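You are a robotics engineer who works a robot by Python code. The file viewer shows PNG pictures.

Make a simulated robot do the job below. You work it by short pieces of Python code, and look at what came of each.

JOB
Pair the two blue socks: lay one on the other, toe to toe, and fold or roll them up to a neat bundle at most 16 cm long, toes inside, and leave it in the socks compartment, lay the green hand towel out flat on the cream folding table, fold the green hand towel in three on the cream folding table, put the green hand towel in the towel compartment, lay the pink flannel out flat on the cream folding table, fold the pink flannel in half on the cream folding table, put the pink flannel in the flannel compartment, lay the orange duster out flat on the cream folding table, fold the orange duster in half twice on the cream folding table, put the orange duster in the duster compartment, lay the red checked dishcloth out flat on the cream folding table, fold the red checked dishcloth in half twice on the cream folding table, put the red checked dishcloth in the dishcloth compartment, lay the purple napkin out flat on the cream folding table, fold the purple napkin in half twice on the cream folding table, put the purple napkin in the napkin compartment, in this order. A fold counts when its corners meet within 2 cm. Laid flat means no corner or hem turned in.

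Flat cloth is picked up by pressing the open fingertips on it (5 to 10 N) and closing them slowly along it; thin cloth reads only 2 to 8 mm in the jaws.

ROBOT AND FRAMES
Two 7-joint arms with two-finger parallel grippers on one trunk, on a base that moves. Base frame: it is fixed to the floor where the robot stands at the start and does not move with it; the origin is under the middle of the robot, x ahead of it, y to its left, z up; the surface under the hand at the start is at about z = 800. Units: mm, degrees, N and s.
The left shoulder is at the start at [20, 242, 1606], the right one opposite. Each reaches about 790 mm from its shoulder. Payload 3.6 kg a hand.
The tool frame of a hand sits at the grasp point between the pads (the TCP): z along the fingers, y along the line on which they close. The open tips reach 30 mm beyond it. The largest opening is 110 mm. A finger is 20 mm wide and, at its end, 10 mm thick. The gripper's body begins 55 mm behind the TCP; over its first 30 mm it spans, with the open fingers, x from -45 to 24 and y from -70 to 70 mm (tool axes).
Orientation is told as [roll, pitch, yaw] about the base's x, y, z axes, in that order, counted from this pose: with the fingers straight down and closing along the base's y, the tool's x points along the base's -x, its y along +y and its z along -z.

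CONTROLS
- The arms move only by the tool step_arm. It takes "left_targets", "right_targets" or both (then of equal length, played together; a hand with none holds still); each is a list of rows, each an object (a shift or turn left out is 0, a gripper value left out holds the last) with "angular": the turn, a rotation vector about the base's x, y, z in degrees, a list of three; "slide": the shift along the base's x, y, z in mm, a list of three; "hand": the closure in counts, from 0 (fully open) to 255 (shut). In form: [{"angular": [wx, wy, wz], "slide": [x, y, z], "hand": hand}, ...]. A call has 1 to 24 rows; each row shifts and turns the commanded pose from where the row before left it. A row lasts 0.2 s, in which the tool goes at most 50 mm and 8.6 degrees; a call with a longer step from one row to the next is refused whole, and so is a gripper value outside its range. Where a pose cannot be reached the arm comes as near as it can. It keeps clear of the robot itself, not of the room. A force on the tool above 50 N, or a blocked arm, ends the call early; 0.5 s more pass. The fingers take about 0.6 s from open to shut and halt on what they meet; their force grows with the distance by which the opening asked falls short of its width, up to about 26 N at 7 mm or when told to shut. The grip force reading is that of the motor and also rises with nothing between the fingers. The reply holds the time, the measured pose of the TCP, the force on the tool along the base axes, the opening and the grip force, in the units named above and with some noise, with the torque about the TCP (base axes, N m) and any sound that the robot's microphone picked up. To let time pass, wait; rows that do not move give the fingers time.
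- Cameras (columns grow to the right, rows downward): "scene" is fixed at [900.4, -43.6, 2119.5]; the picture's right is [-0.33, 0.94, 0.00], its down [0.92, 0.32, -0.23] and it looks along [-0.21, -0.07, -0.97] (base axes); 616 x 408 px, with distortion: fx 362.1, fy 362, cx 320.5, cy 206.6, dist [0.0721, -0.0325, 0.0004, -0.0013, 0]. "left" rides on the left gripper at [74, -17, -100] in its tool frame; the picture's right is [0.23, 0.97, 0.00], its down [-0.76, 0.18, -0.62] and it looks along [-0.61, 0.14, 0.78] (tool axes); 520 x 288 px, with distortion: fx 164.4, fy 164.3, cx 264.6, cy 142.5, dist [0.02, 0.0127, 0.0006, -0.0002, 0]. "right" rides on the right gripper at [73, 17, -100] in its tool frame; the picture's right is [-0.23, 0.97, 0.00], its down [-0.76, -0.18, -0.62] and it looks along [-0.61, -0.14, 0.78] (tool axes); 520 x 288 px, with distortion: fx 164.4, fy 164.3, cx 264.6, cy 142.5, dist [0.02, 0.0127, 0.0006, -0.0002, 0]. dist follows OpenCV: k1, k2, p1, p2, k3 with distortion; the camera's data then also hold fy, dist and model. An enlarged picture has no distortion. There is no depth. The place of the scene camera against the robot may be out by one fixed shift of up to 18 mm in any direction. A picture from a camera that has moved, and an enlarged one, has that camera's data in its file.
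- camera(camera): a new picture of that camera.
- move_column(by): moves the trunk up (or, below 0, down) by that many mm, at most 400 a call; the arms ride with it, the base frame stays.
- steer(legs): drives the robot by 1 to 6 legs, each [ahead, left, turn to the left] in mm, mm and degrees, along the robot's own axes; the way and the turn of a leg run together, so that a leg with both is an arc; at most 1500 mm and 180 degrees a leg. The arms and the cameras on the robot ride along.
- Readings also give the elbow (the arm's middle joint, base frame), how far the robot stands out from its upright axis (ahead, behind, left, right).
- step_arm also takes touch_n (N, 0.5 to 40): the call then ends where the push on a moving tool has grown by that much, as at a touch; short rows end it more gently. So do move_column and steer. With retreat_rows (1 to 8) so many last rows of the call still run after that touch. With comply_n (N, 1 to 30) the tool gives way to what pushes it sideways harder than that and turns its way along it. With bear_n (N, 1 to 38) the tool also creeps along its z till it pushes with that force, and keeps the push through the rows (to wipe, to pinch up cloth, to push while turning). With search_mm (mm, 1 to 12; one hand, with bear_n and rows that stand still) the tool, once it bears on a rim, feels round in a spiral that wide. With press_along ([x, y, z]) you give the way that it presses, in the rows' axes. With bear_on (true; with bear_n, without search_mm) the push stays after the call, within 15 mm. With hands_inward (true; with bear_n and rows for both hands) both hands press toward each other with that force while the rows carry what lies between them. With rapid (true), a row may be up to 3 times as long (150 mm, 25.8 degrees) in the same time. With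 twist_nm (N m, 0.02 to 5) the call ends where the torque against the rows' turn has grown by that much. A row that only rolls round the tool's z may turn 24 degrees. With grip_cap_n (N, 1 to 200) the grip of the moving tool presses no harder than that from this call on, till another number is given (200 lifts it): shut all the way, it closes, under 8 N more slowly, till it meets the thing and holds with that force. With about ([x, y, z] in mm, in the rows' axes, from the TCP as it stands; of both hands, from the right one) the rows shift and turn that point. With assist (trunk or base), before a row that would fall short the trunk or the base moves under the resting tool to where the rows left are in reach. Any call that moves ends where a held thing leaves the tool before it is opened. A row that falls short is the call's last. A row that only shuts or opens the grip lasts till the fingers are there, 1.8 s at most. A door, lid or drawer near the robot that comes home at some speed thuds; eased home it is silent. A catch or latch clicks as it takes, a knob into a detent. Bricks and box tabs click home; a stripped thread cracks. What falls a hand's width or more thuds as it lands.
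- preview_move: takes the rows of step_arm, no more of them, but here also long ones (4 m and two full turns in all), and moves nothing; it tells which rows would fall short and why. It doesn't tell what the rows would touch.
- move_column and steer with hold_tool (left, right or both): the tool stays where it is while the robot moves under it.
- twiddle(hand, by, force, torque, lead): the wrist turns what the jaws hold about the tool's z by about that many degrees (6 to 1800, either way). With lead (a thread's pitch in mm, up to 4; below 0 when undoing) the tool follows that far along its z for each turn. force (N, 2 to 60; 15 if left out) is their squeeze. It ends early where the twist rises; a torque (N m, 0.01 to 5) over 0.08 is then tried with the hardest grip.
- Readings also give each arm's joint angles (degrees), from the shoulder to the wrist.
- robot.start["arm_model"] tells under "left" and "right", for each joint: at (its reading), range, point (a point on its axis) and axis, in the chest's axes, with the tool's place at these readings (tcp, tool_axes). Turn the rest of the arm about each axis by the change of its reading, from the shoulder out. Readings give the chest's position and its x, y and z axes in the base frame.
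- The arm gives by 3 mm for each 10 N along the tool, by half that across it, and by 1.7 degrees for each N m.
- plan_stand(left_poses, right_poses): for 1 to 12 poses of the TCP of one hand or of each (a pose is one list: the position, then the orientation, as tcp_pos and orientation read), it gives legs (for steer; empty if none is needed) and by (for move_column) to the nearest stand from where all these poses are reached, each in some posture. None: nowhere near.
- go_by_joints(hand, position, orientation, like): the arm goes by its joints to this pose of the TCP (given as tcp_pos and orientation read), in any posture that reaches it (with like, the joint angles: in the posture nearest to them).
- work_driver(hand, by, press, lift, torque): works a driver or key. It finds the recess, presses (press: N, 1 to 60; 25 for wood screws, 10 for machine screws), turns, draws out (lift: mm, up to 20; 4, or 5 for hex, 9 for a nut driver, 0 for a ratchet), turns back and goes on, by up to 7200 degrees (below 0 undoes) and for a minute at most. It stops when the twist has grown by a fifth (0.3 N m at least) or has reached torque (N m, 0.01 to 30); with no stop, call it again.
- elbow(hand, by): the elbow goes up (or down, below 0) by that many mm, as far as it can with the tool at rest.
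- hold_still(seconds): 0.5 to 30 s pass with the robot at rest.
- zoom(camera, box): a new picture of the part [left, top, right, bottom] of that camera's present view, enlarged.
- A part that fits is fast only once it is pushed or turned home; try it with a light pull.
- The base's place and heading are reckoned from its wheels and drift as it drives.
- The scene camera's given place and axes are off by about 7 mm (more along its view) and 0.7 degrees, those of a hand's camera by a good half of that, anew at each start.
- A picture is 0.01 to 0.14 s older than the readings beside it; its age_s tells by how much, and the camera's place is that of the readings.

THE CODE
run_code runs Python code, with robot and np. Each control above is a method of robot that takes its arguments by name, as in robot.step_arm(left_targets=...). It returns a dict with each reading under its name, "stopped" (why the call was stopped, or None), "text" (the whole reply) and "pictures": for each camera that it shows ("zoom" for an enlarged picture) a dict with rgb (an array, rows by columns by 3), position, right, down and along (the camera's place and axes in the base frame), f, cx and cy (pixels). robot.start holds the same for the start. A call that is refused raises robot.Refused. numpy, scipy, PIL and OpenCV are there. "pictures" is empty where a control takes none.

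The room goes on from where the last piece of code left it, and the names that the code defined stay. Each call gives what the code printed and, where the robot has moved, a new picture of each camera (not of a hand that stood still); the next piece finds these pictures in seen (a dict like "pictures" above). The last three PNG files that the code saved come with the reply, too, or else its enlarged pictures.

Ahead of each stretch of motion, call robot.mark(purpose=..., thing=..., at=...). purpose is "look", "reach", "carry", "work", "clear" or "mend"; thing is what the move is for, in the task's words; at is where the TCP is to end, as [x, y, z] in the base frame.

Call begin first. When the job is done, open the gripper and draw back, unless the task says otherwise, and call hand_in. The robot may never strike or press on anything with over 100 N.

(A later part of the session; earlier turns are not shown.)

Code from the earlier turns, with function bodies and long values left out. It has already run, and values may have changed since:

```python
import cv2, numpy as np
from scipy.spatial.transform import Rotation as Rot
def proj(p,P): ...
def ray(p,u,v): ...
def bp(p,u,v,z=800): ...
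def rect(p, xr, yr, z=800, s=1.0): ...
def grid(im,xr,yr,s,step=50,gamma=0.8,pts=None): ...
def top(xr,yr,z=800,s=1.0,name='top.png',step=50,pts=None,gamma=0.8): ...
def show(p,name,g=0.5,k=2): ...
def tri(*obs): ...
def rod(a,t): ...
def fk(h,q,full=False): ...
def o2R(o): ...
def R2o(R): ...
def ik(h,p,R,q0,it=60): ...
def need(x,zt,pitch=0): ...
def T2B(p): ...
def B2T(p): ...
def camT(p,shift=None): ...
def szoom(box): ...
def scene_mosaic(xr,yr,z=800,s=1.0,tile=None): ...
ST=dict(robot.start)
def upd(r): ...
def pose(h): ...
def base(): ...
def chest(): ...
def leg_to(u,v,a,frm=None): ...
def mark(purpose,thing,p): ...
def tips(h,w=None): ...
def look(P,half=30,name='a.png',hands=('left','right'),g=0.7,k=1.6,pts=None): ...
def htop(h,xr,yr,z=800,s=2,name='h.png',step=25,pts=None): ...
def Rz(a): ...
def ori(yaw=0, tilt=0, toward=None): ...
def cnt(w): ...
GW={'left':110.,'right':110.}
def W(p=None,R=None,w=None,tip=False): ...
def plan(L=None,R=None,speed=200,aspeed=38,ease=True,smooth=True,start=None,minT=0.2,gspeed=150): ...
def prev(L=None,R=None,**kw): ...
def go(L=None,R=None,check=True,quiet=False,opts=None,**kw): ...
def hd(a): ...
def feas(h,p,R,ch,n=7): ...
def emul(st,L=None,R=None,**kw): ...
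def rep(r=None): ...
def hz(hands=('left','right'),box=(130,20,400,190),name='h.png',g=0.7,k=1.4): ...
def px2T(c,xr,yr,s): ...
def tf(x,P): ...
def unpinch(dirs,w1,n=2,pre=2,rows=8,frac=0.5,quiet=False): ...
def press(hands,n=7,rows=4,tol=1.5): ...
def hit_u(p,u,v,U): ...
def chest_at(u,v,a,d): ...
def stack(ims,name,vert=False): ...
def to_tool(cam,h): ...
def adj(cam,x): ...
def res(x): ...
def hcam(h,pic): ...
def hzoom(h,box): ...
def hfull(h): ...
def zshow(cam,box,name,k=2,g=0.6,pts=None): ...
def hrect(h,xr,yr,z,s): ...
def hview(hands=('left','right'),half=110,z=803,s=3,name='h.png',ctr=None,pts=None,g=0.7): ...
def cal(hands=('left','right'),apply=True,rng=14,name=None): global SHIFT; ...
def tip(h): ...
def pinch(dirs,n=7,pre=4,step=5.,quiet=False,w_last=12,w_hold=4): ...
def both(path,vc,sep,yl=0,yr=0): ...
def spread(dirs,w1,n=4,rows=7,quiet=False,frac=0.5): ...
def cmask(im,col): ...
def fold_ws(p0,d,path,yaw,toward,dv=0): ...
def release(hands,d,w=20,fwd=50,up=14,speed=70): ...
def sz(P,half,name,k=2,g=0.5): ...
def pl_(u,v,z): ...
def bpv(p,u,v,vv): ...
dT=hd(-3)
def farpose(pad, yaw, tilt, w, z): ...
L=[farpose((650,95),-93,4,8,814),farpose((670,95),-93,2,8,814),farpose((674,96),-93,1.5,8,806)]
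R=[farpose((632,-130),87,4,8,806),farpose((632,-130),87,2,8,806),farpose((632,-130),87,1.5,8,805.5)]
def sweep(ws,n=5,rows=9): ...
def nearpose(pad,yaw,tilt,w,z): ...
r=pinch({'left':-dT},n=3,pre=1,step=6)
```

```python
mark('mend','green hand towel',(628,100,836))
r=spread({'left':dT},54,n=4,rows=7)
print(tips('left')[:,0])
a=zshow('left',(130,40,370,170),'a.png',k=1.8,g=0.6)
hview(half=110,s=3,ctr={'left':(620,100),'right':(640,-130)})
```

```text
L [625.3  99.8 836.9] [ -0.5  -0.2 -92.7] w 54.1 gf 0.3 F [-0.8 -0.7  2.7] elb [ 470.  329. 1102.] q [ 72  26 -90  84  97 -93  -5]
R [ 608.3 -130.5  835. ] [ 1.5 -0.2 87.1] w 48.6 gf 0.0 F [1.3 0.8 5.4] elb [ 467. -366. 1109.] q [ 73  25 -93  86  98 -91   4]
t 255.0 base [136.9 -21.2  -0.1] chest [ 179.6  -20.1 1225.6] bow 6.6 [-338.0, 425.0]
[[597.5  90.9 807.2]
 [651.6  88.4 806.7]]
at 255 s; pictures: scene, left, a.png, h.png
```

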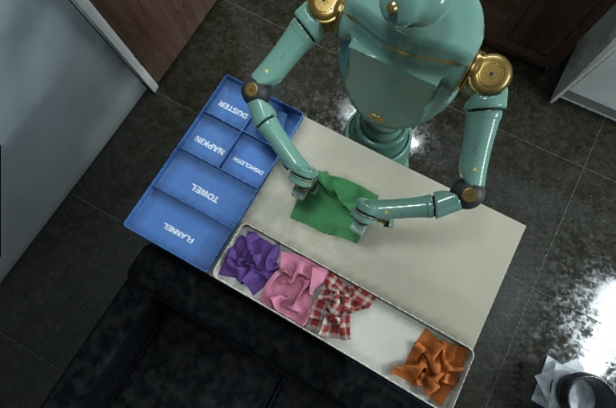

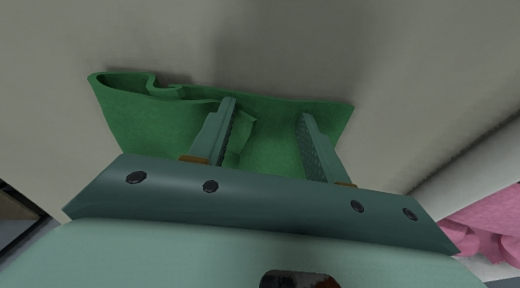

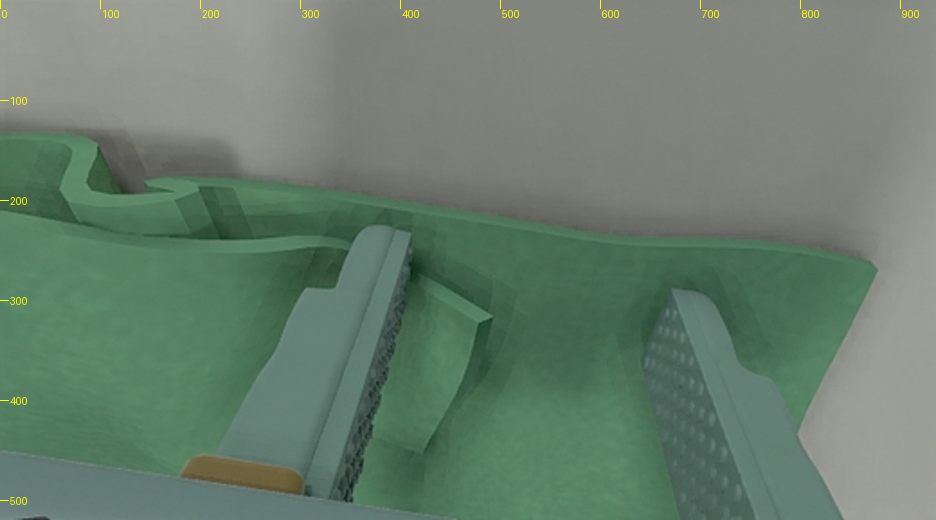

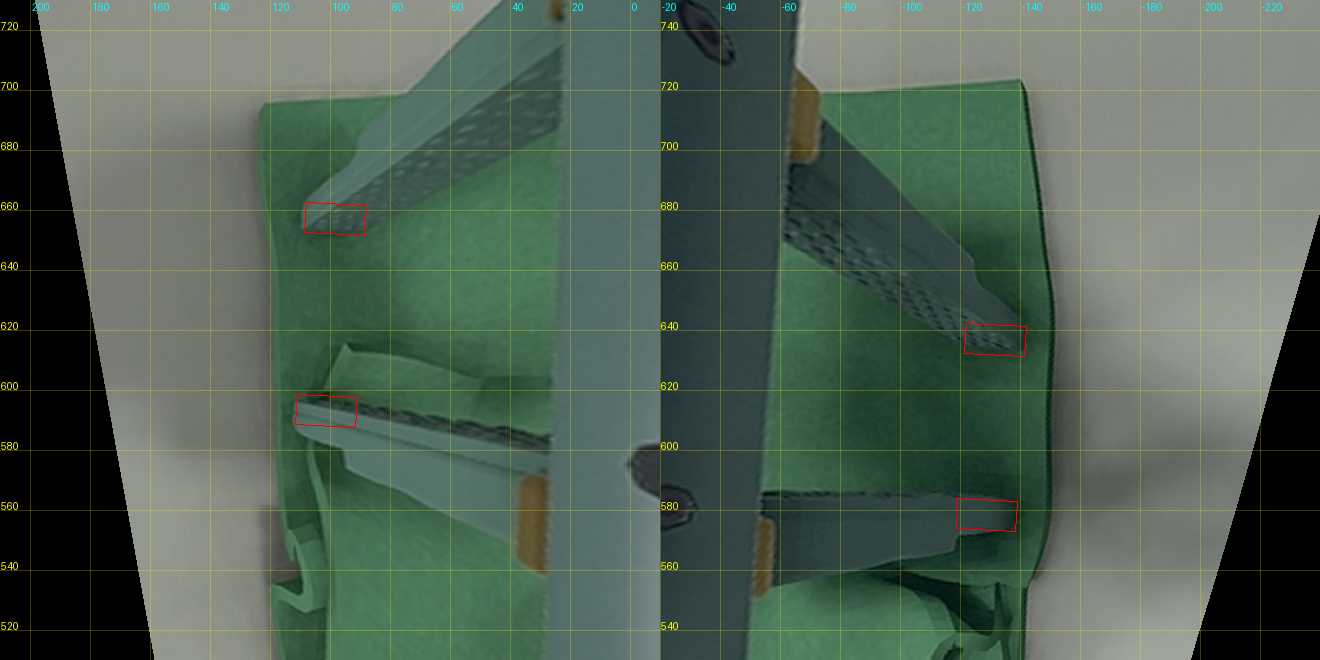

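```python
mark('mend','green hand towel',(648,99,835))
L=[farpose((652,99),-93,0.5,54,820),farpose((654,99),-93,2,4,820),farpose((654,99),-93,2,4,806)]
go(L,None,speed=70,gspeed=110,quiet=True)
press(('left',),n=5);rep()
print(tips('left')[:,0])
a=zshow('left',(100,40,370,170),'a.png',k=1.8,g=0.6)
hview(half=110,s=3,ctr={'left':(620,100),'right':(640,-130)})
```

```text
L [653.9  99.9 834.2] [ -2.1   0.1 -93.3] w 2.9 gf 0.1 F [-1.   0.4  3.7] elb [ 474.  305. 1101.] q [ 72  21 -88  73 100 -93 -12]
R [ 608.3 -130.5  835. ] [ 1.5 -0.2 87. ] w 48.6 gf 0.2 F [1.7 1.2 5.9] elb [ 467. -366. 1109.] q [ 73  25 -93  86  98 -91   4]
t 258.2 base [136.9 -21.2  -0.1] chest [ 179.4  -20.2 1225.7] bow 6.6 [-339.0, 425.0]
[[650.8  90.1 804.3]
 [653.7  89.9 804.1]]
at 258 s; pictures: scene, left, a.png, h.png
```

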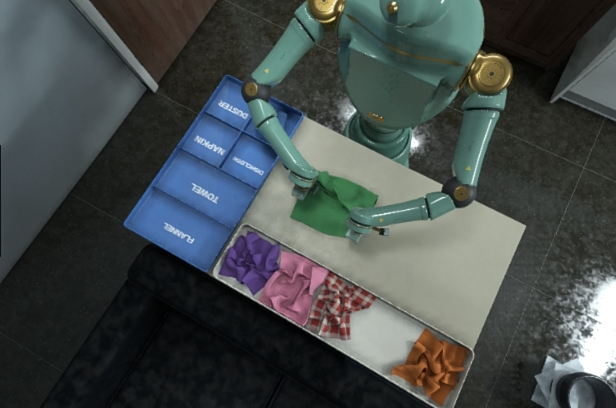

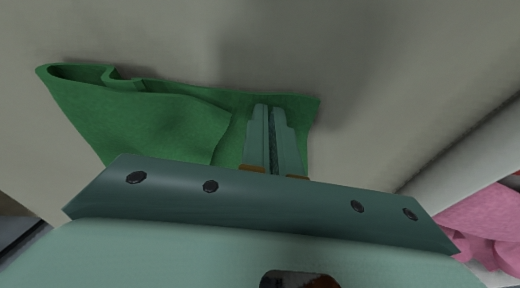

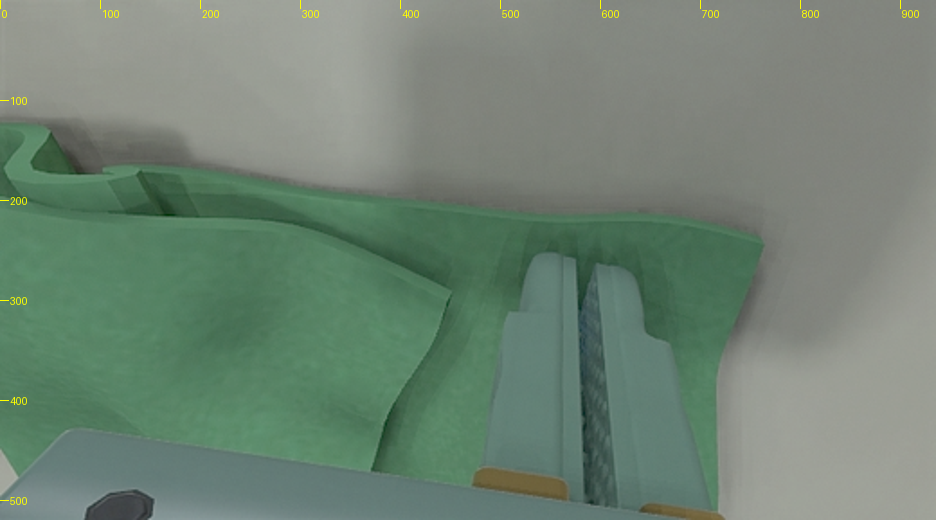

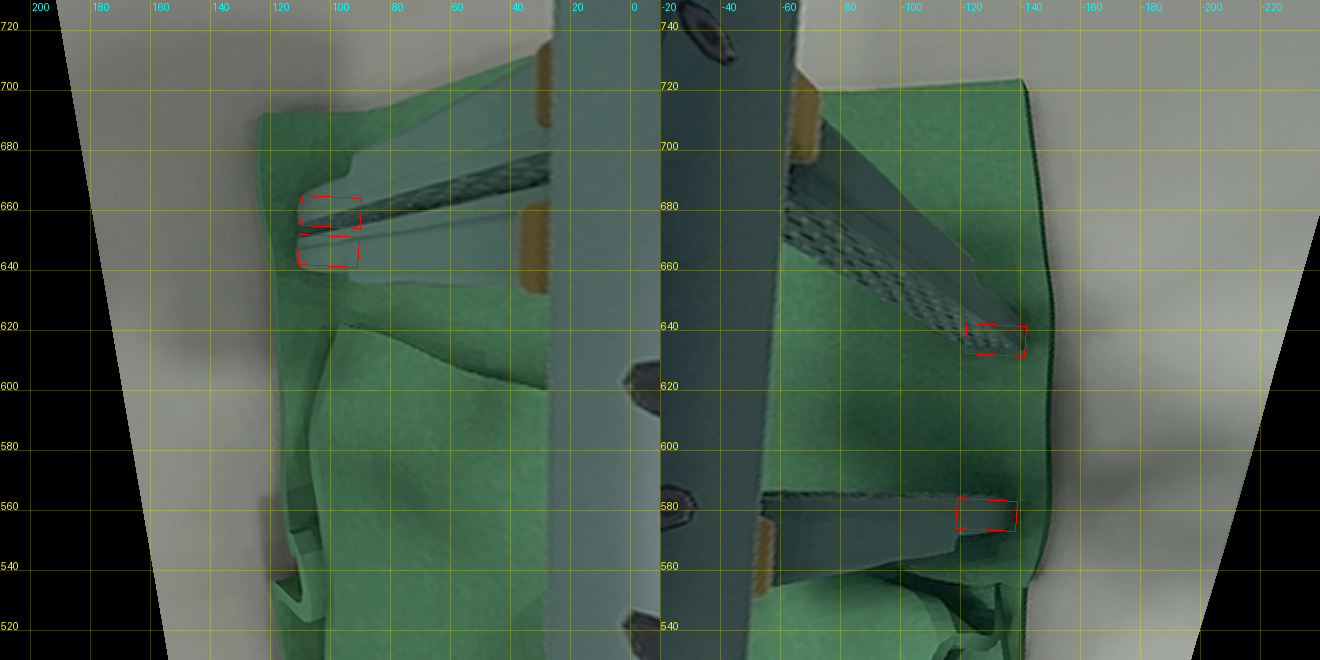

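```python
mark('mend','green hand towel',(599,102,835))
rows=14;w0=ST['left_grip_width'];w1=110
Rt=ori(-93,0.9,177);rv=np.degrees(Rot.from_matrix(Rt@pose('left')[1].T).as_rotvec())
rr=[{'hand':cnt(w0+(w1-w0)*(i+1)/rows),'slide':[float(x) for x in T2B(-dT*(w1-w0)/2/rows)],'angular':[float(x) for x in T2B(rv/7 if 2<=i<9 else rv*0)]} for i in range(rows)]
r=upd(robot.step_arm(left_targets=rr,bear_n=6));GW['left']=110;rep(r)
print(tips('left')[:,0])
a=zshow('left',(70,30,400,190),'a.png',k=1.8,g=0.6)
hview(half=110,s=3,ctr={'left':(600,100),'right':(640,-130)})
```

```text
L [600.7 101.5 834.4] [ -0.3   0.3 -92.7] w 109.1 gf 0.0 F [ 2.1 -0.8  6.4] elb [ 462.  343. 1097.] q [ 71  28 -91  90  95 -93   0]
R [ 609.2 -129.8  834.8] [ 1.6 -0.2 87. ] w 48.6 gf 0.1 F [1.2 0.7 5.2] elb [ 467. -366. 1109.] q [ 73  25 -93  86  98 -91   4]
t 261.3 base [136.9 -21.2  -0.1] chest [ 179.5  -20.2 1225.7] bow 6.6 [-339.0, 425.0]
[[545.6  94.2 804.6]
 [654.6  89.1 804.1]]
at 261 s; pictures: scene, left, a.png, h.png
```

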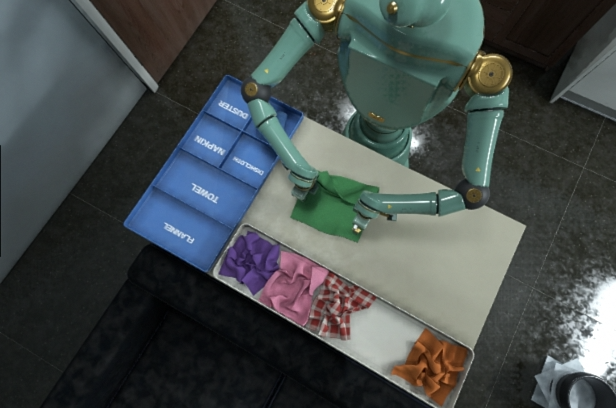

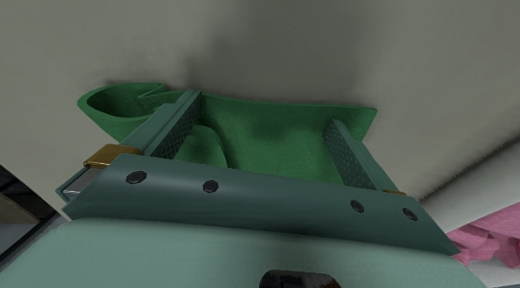

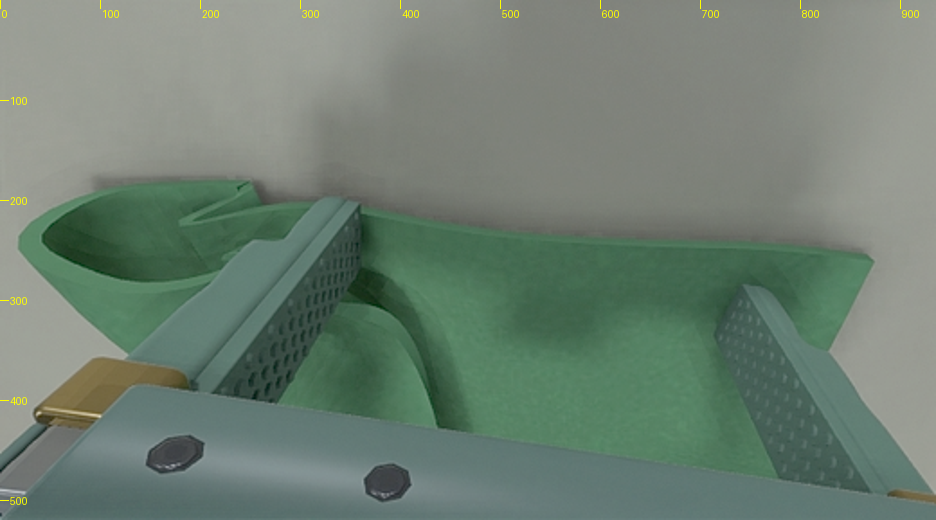

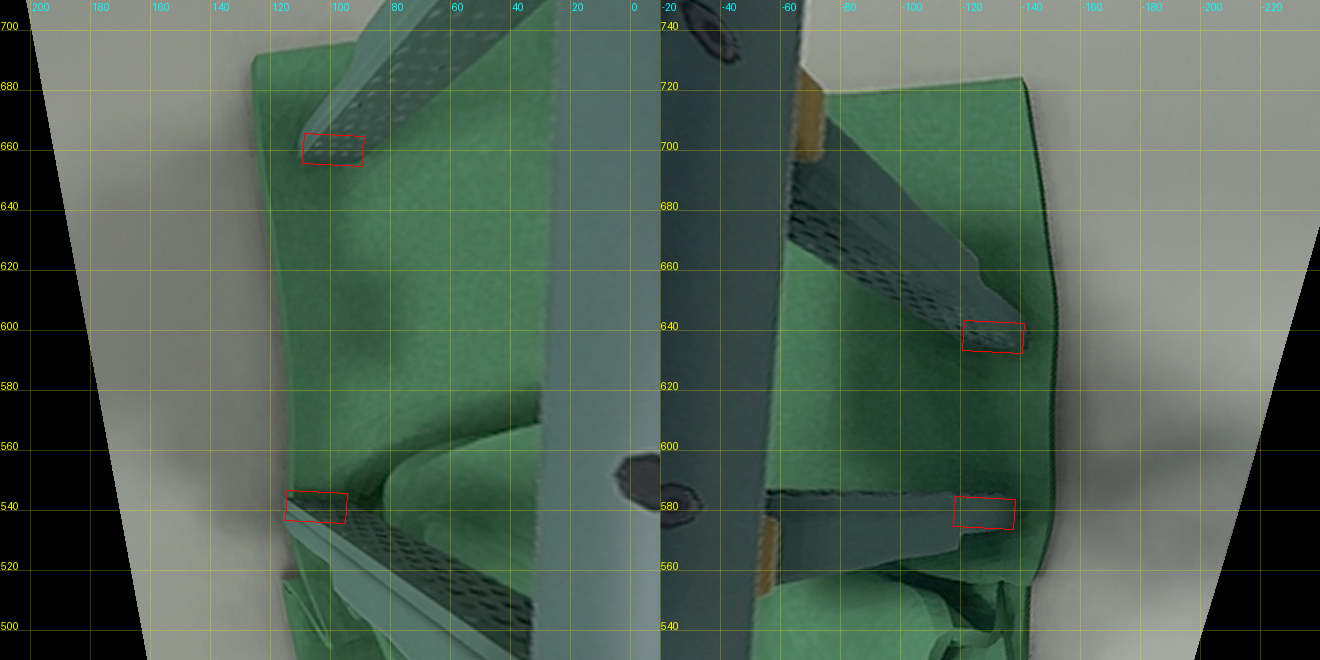

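```python
mark('mend','green hand towel',(568,103,834))
r=sweep({'right':60},n=5,rows=3)
def npad(h):
    q=tips(h);i=np.argmin(q[:,:,0].mean(1));return q[i,:2].mean(0)
nl,nr=npad('left'),npad('right');print(nl,nr)
L=[nearpose(nl,-92.7,-4,109,805.0),nearpose(nl,-92.7,-5,45,805.2),nearpose(nl,-92.7,0,45,804.3)]
R=[nearpose(nr,87,-4,60,805.0),nearpose(nr,87,-5,46,805.2),nearpose(nr,87,0,46,804.3)]
go(L,R,speed=60,gspeed=90,aspeed=20,quiet=True)
press(('left','right'),n=8);rep()
print(tips('left')[:,0],tips('right')[:,0])
hview(half=110,s=3,ctr={'left':(610,100),'right':(630,-130)})
hz(name='a.png',box=(100,30,420,190),g=0.6)
```

```text
[546.1 104.4 804.6] [ 574.1 -129.6  805.6]
L [567.6 104.9 834.5] [ -0.3  -0.4 -92.8] w 44.9 gf 0.1 F [2.1 2.1 7.7] elb [ 448.  360. 1095.] q [ 70  32 -92  99  93 -93   5]
R [ 596.5 -128.6  835. ] [ 0.4  0.2 87.3] w 46.8 gf 0.0 F [ 0.2 -0.9  9.1] elb [ 464. -372. 1105.] q [ 73  26 -94  90  96 -91   7]
t 265.2 base [136.9 -21.2  -0.1] chest [ 179.1  -20.1 1225.7] bow 6.6 [-339.0, 425.0]
[[544.5  95.8 804.7]
 [589.3  93.6 804.5]] [[ 620.2 -119.8  804.8]
 [ 573.4 -117.6  805.1]]
at 265 s; pictures: scene, right, left, h.png, a.png
```

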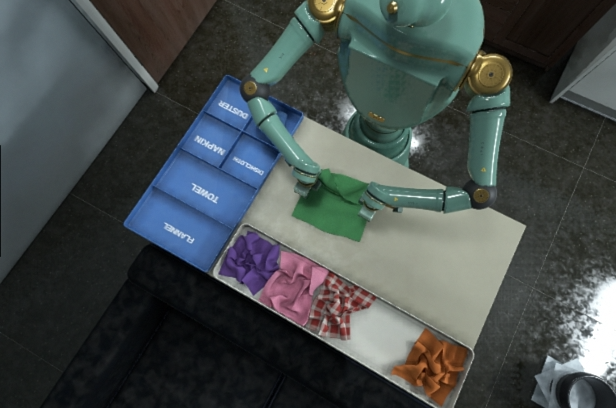

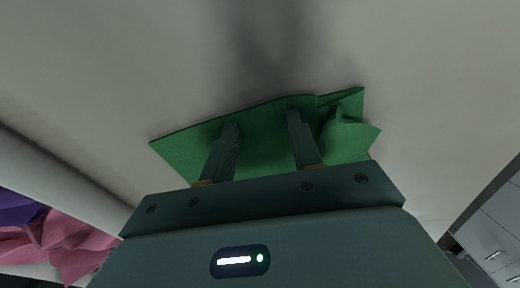

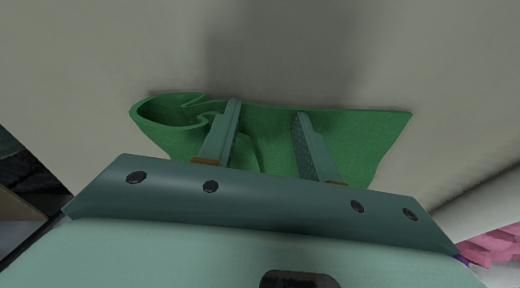

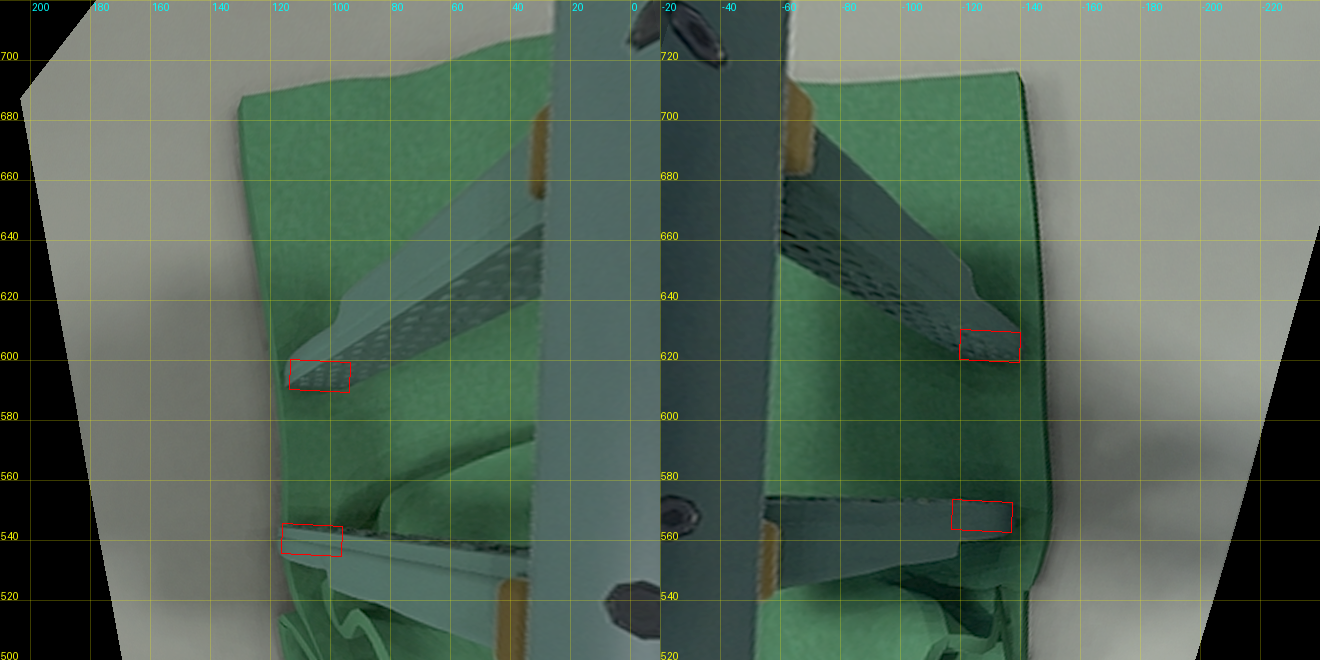

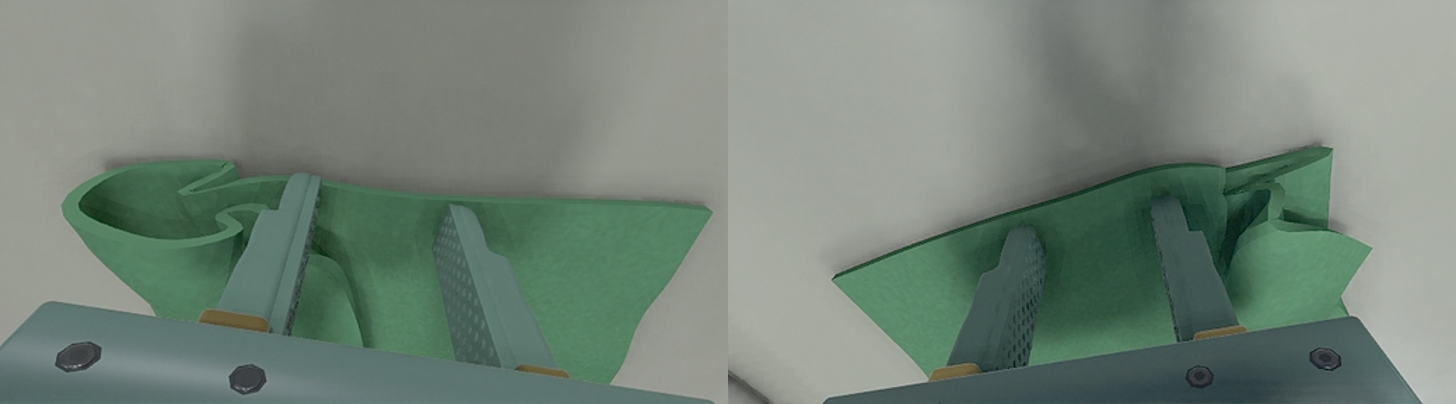

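```python
mark('reach','green hand towel',(572,-128,834))
go(None,[nearpose((573,-127.5),87.3,0,45,807.5),nearpose((569.5,-127.5),87.3,0,45,807),nearpose((569.5,-127.5),87.3,0,45,804.3)],speed=25,quiet=True)
r=pinch({'left':-dT,'right':-dT},n=8.5,pre=3,step=4)
hview(half=110,s=3,ctr={'left':(590,100),'right':(610,-130)})
hz(name='a.png',box=(100,30,420,190),g=0.6)
```

```text
L [547.9 102.5 833.3] [ -0.3  -0.2 -92.9] w 3.6 gf 8.4 F [ 1.6 -0.1  7.7] elb [ 447.  367. 1096.] q [ 70  33 -93 103  92 -93   9]
R [ 571.7 -126.7  834.7] [-0.5  0.  87.4] w 4.4 gf 26.2 F [2.9 1.6 7.3] elb [ 458. -381. 1102.] q [ 73  28 -95  97  93 -91  12]
t 269.8 base [136.9 -21.2  -0.1] chest [ 179.7  -20.2 1225.7] bow 6.6 [-339.0, 424.0]
at 270 s; pictures: scene, right, left, h.png, a.png
```

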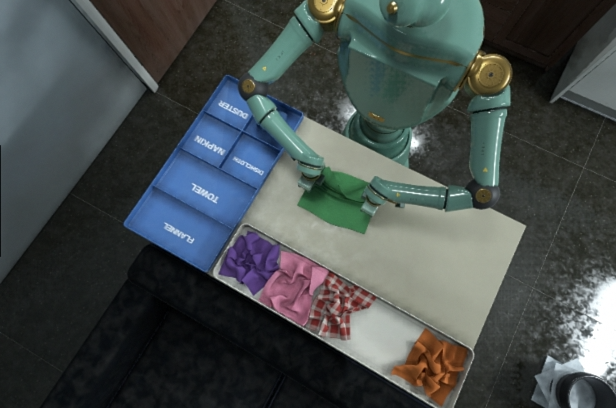

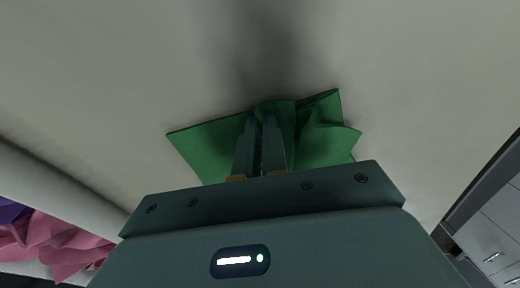

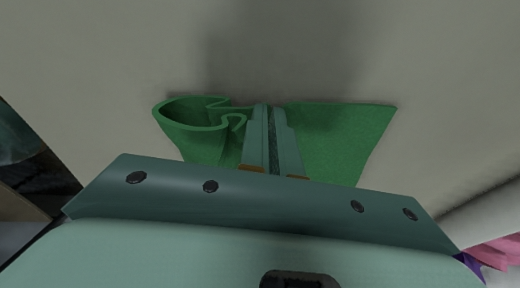

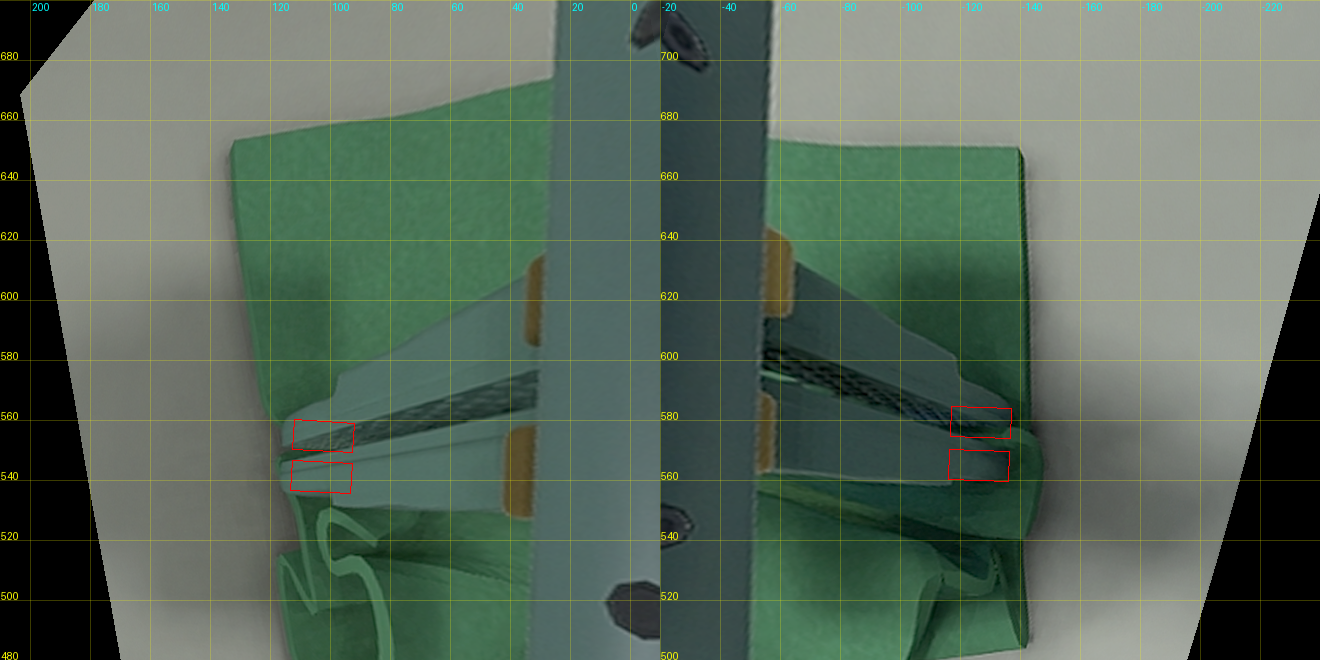

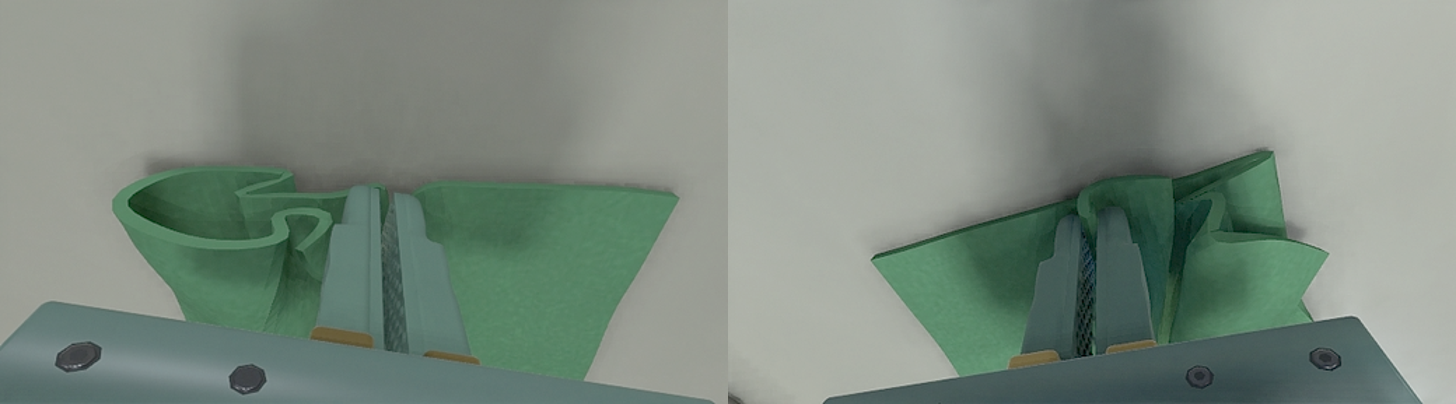

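```python
r=upd(robot.camera(camera='left'));rep()
a=zshow('left',(220,80,320,140),'a.png',k=1.6,g=0.6)
b=zshow('right',(210,85,310,145),'b.png',k=1.6,g=0.6)
```

```text
L [547.9 102.5 833.3] [ -0.3  -0.2 -92.9] w 3.6 gf 8.4 F [ 1.6 -0.1  7.7] elb [ 447.  367. 1096.] q [ 70  33 -93 103  92 -93   9]
R [ 571.7 -126.7  834.7] [-0.5  0.  87.4] w 4.4 gf 26.2 F [2.9 1.6 7.3] elb [ 458. -381. 1102.] q [ 73  28 -95  97  93 -91  12]
t 269.8 base [136.9 -21.2  -0.1] chest [ 179.7  -20.2 1225.7] bow 6.6 [-339.0, 424.0]
at 270 s; pictures: a.png, b.png
```

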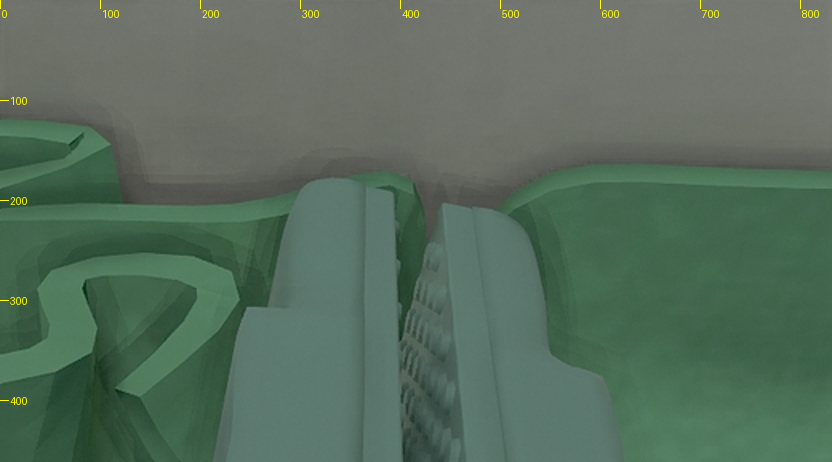

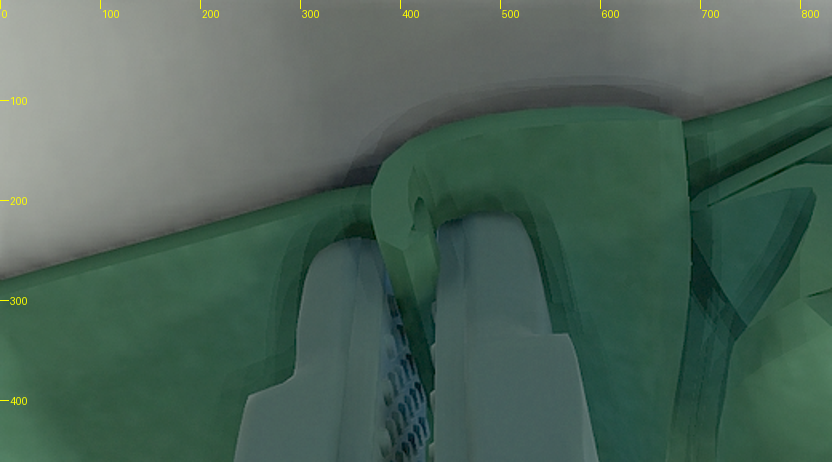

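```python
r=upd(robot.hold_still(seconds=0.5));rep(r)
a=zshow('left',(220,80,320,170),'a.png',k=1.8,g=0.5)
c=sz(np.array([548,80,815.]),18,'c.png',k=2,g=0.55)
```

```text
L [547.8 102.5 833.3] [ -0.3  -0.2 -92.9] w 3.6 gf 8.5 F [ 2.1 -0.8  9.1] elb [ 447.  367. 1096.] q [ 70  33 -93 103  92 -93   9]
R [ 571.6 -126.7  834.7] [-0.5 -0.1 87.3] w 4.4 gf 26.0 F [2.5 0.7 8.2] elb [ 463. -383. 1103.] q [ 73  28 -95  97  93 -91  12]
t 270.3 base [136.9 -21.2  -0.1] chest [ 179.7  -20.2 1225.7] bow 6.6 [-339.0, 424.0]
at 270 s; pictures: scene, a.png, c.png
```

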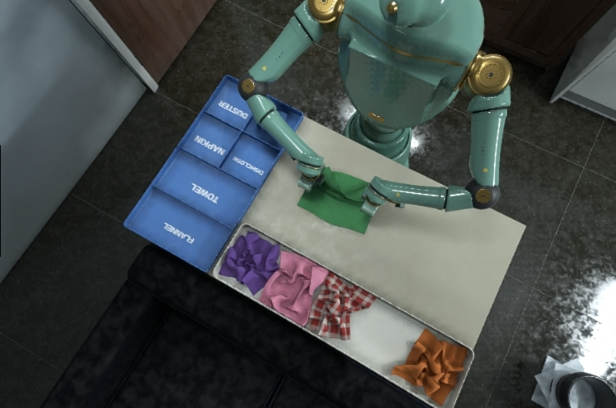

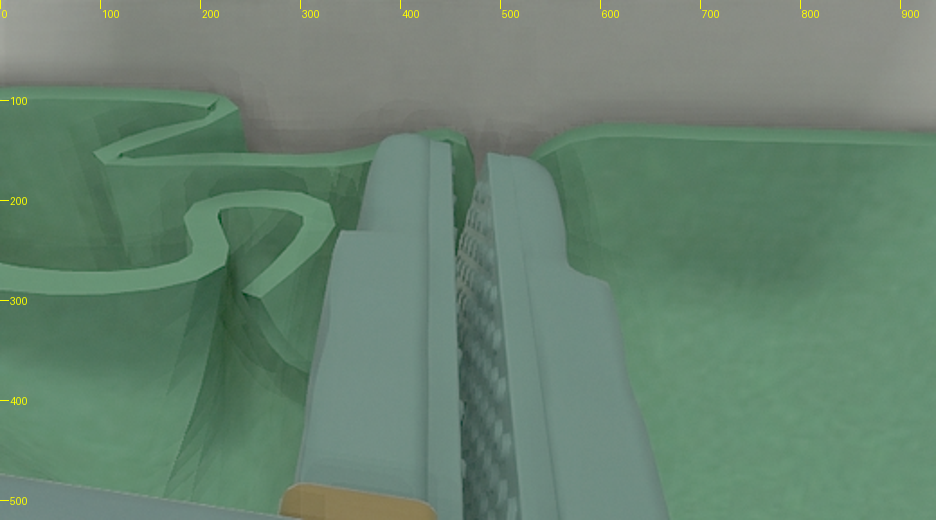

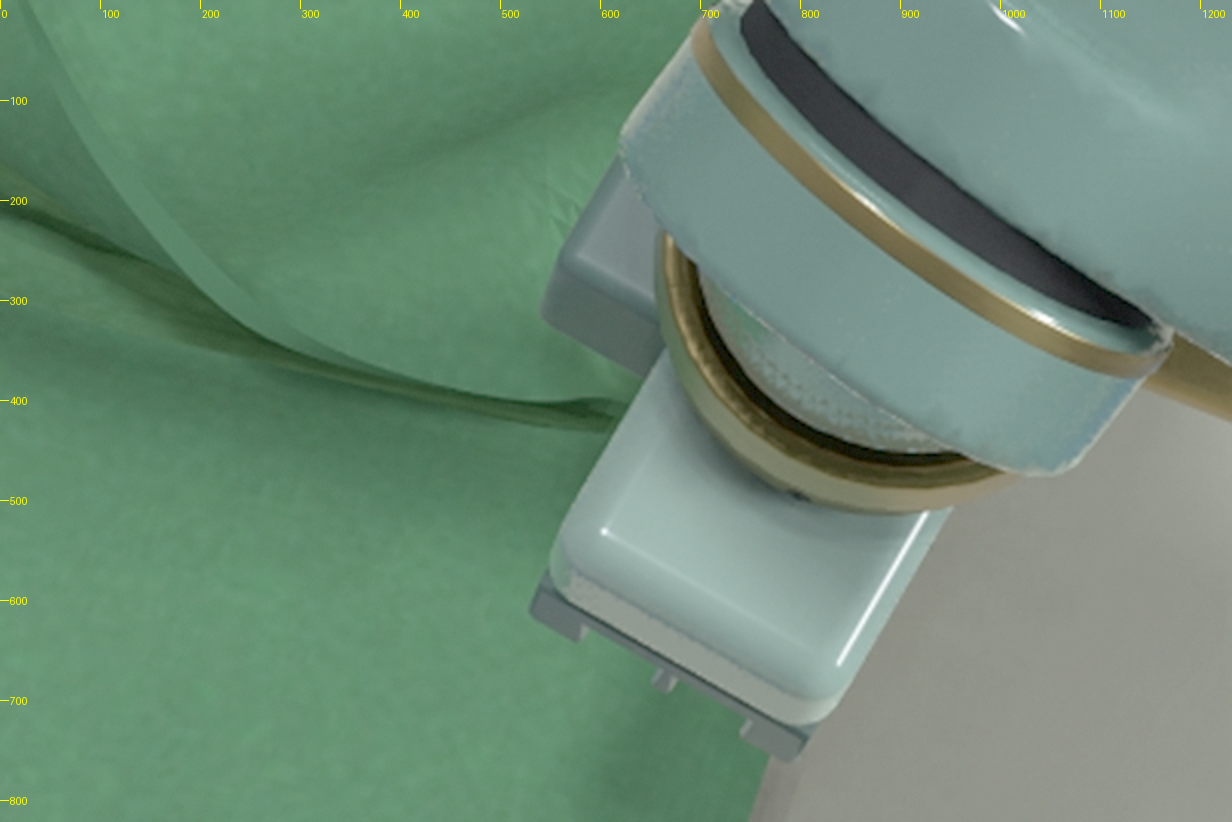

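```python
mark('mend','green hand towel',(570,95,834))
r=spread({'left':dT},47,n=5,rows=6)
hview(('left',),half=110,s=4,ctr={'left':(590,100),'right':(610,-130)})
a=zshow('left',(150,50,370,170),'a.png',k=1.8,g=0.5)
```

```text
L [568.1 104.8 834.6] [ -0.7  -0.5 -93. ] w 45.7 gf 0.1 F [-1.8  0.5  4.3] elb [ 451.  359. 1094.] q [ 70  31 -92  98  94 -93   5]
R [ 571.4 -126.7  834.6] [-0.5 -0.1 87.3] w 4.4 gf 25.7 F [0.5 0.6 7.8] elb [ 458. -385. 1103.] q [ 73  28 -95  97  93 -91  12]
t 271.9 base [136.9 -21.2  -0.1] chest [ 179.4  -20.2 1225.7] bow 6.6 [-339.0, 424.0]
at 272 s; pictures: scene, left, h.png, a.png
```

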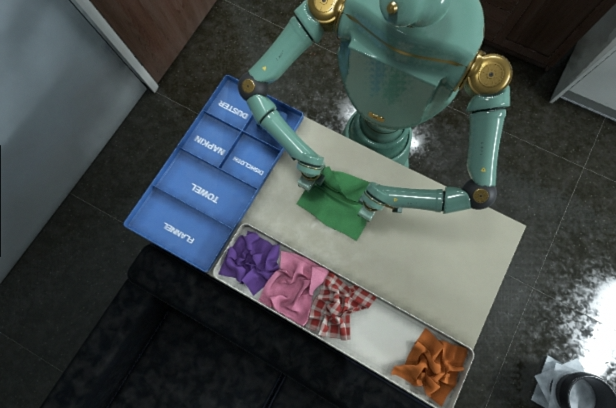

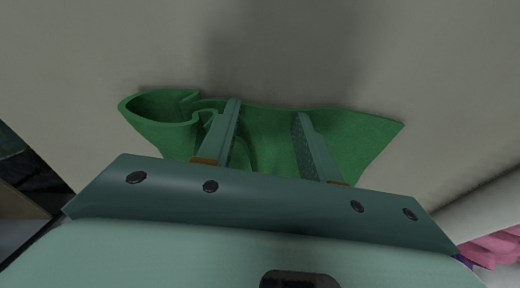

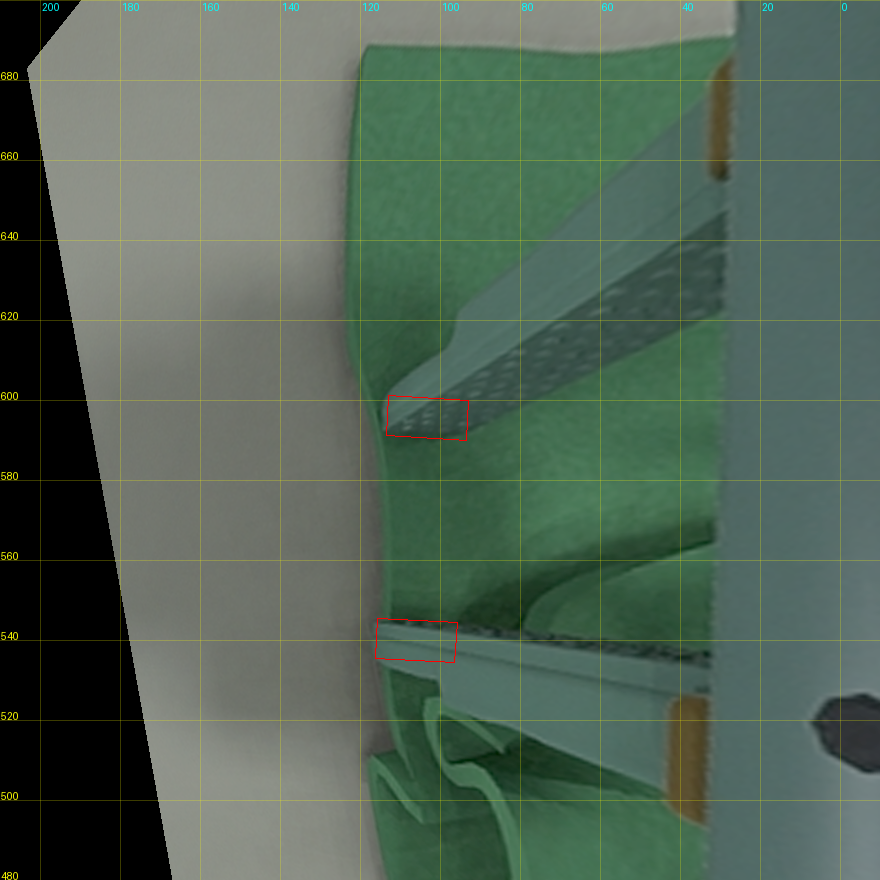

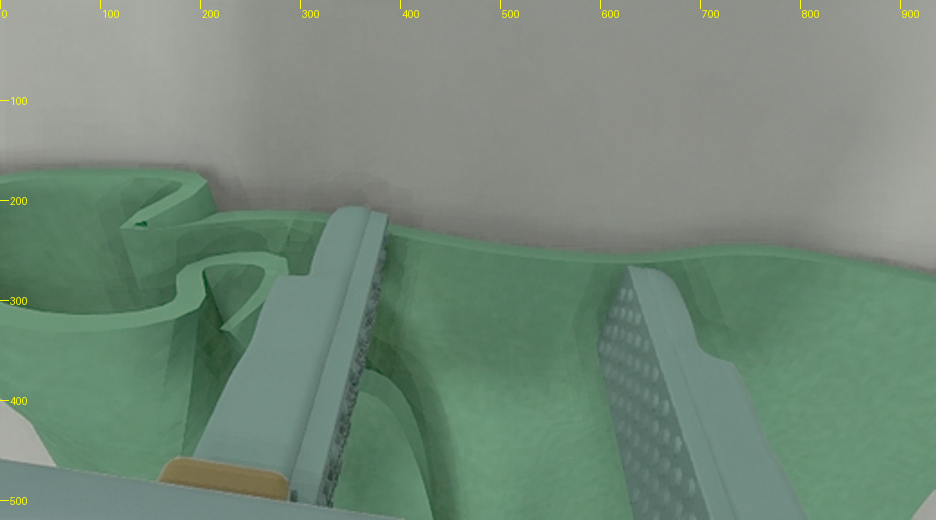

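```python
mark('mend','green hand towel',(565,94,834))
Rl=ori(-91,0)
go([W([567.5,104,806.5],Rl,None,tip=True),W([565,93.5,806.5],Rl,None,tip=True),W([565,93.5,804.2],Rl,None,tip=True)],None,speed=30,quiet=True)
press(('left',),n=8);rep()
hview(('left',),half=110,s=4,ctr={'left':(590,100),'right':(610,-130)})
a=zshow('left',(150,50,370,170),'a.png',k=1.8,g=0.5)
```

```text
L [564.5  93.  834.5] [  0.    0.1 -91.1] w 46.4 gf 0.0 F [-1.   1.1  5.9] elb [ 455.  354. 1098.] q [ 70  30 -93  98  92 -94   9]
R [ 571.4 -126.6  834.6] [-0.4  0.  87.3] w 4.4 gf 25.7 F [2.5 0.2 9.1] elb [ 458. -385. 1103.] q [ 73  28 -95  97  93 -91  12]
t 274.0 base [136.9 -21.2  -0.1] chest [ 179.2  -20.  1225.7] bow 6.6 [-339.0, 425.0]
at 274 s; pictures: scene, left, h.png, a.png
```

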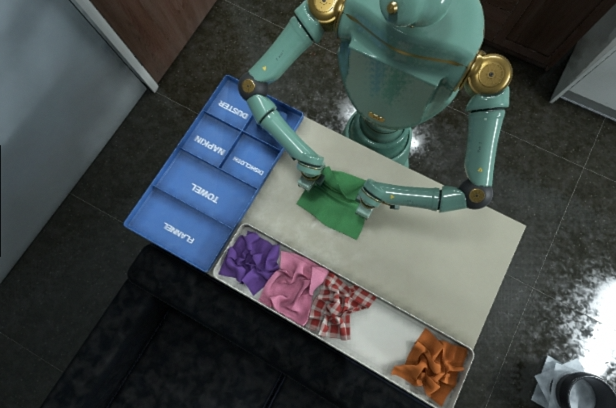

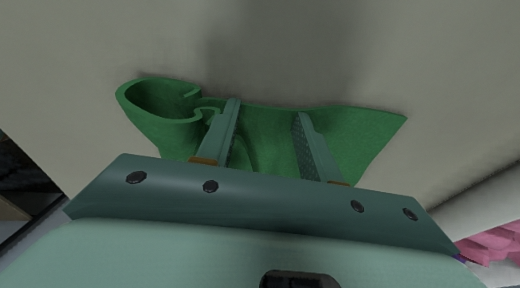

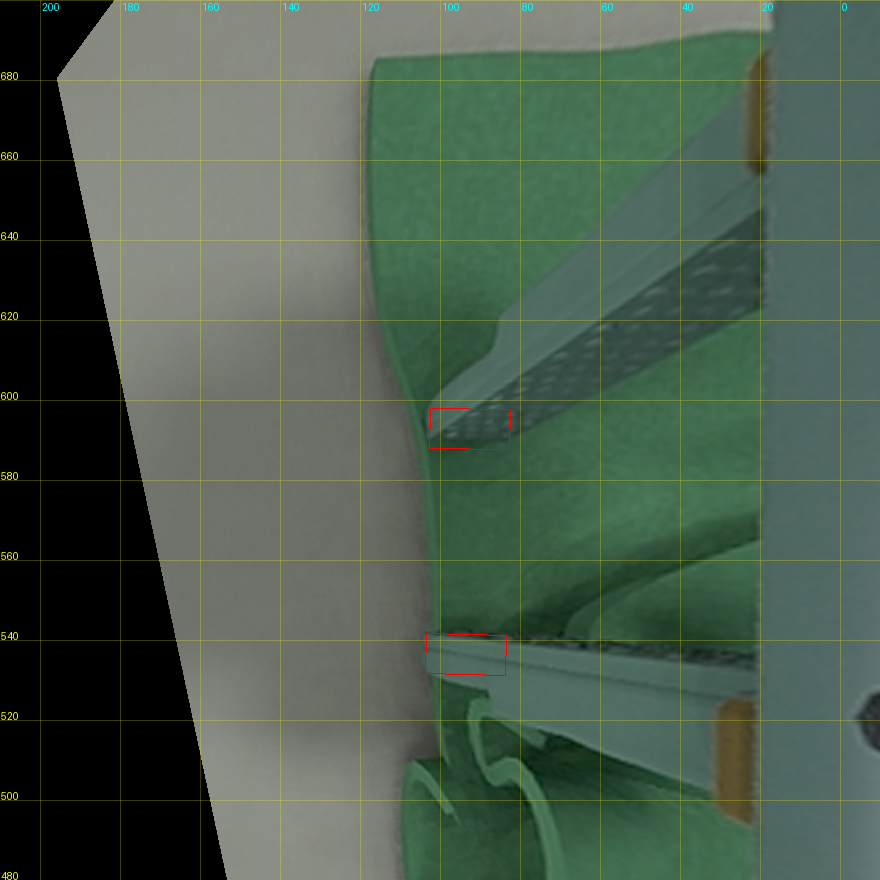

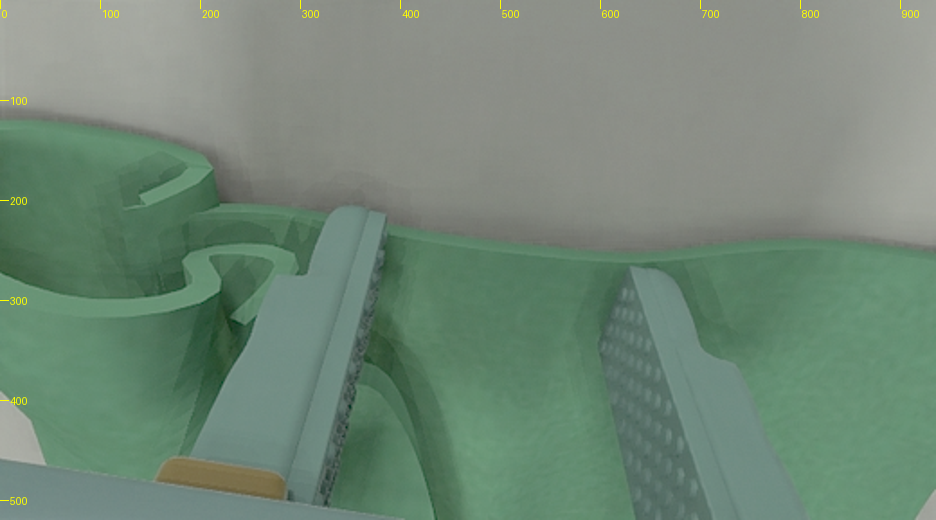

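```python
mark('mend','green hand towel',(561,79,834))
go([W([564.5,93,811.5],Rl,None,tip=True),W([561,79,811.5],Rl,None,tip=True),W([561,79,804.2],Rl,None,tip=True)],None,speed=30,quiet=True,smooth=False)
press(('left',),n=8);rep()
hview(('left',),half=110,s=4,ctr={'left':(590,80),'right':(610,-130)})
a=zshow('left',(150,50,370,170),'a.png',k=1.8,g=0.5)
```

```text
L [562.8  79.2 834. ] [  0.1   0.  -91.1] w 46.6 gf 0.0 F [-0.9  1.3  7.8] elb [ 459.  340. 1093.] q [ 70  28 -93  98  93 -94  11]
R [ 571.4 -126.6  834.6] [-0.4  0.  87.3] w 4.4 gf 25.8 F [ 1.8 -0.   8.3] elb [ 458. -385. 1103.] q [ 73  28 -95  97  93 -91  12]
t 276.5 base [136.9 -21.2  -0.1] chest [ 179.2  -20.1 1225.7] bow 6.6 [-339.0, 425.0]
at 277 s; pictures: scene, left, h.png, a.png
```

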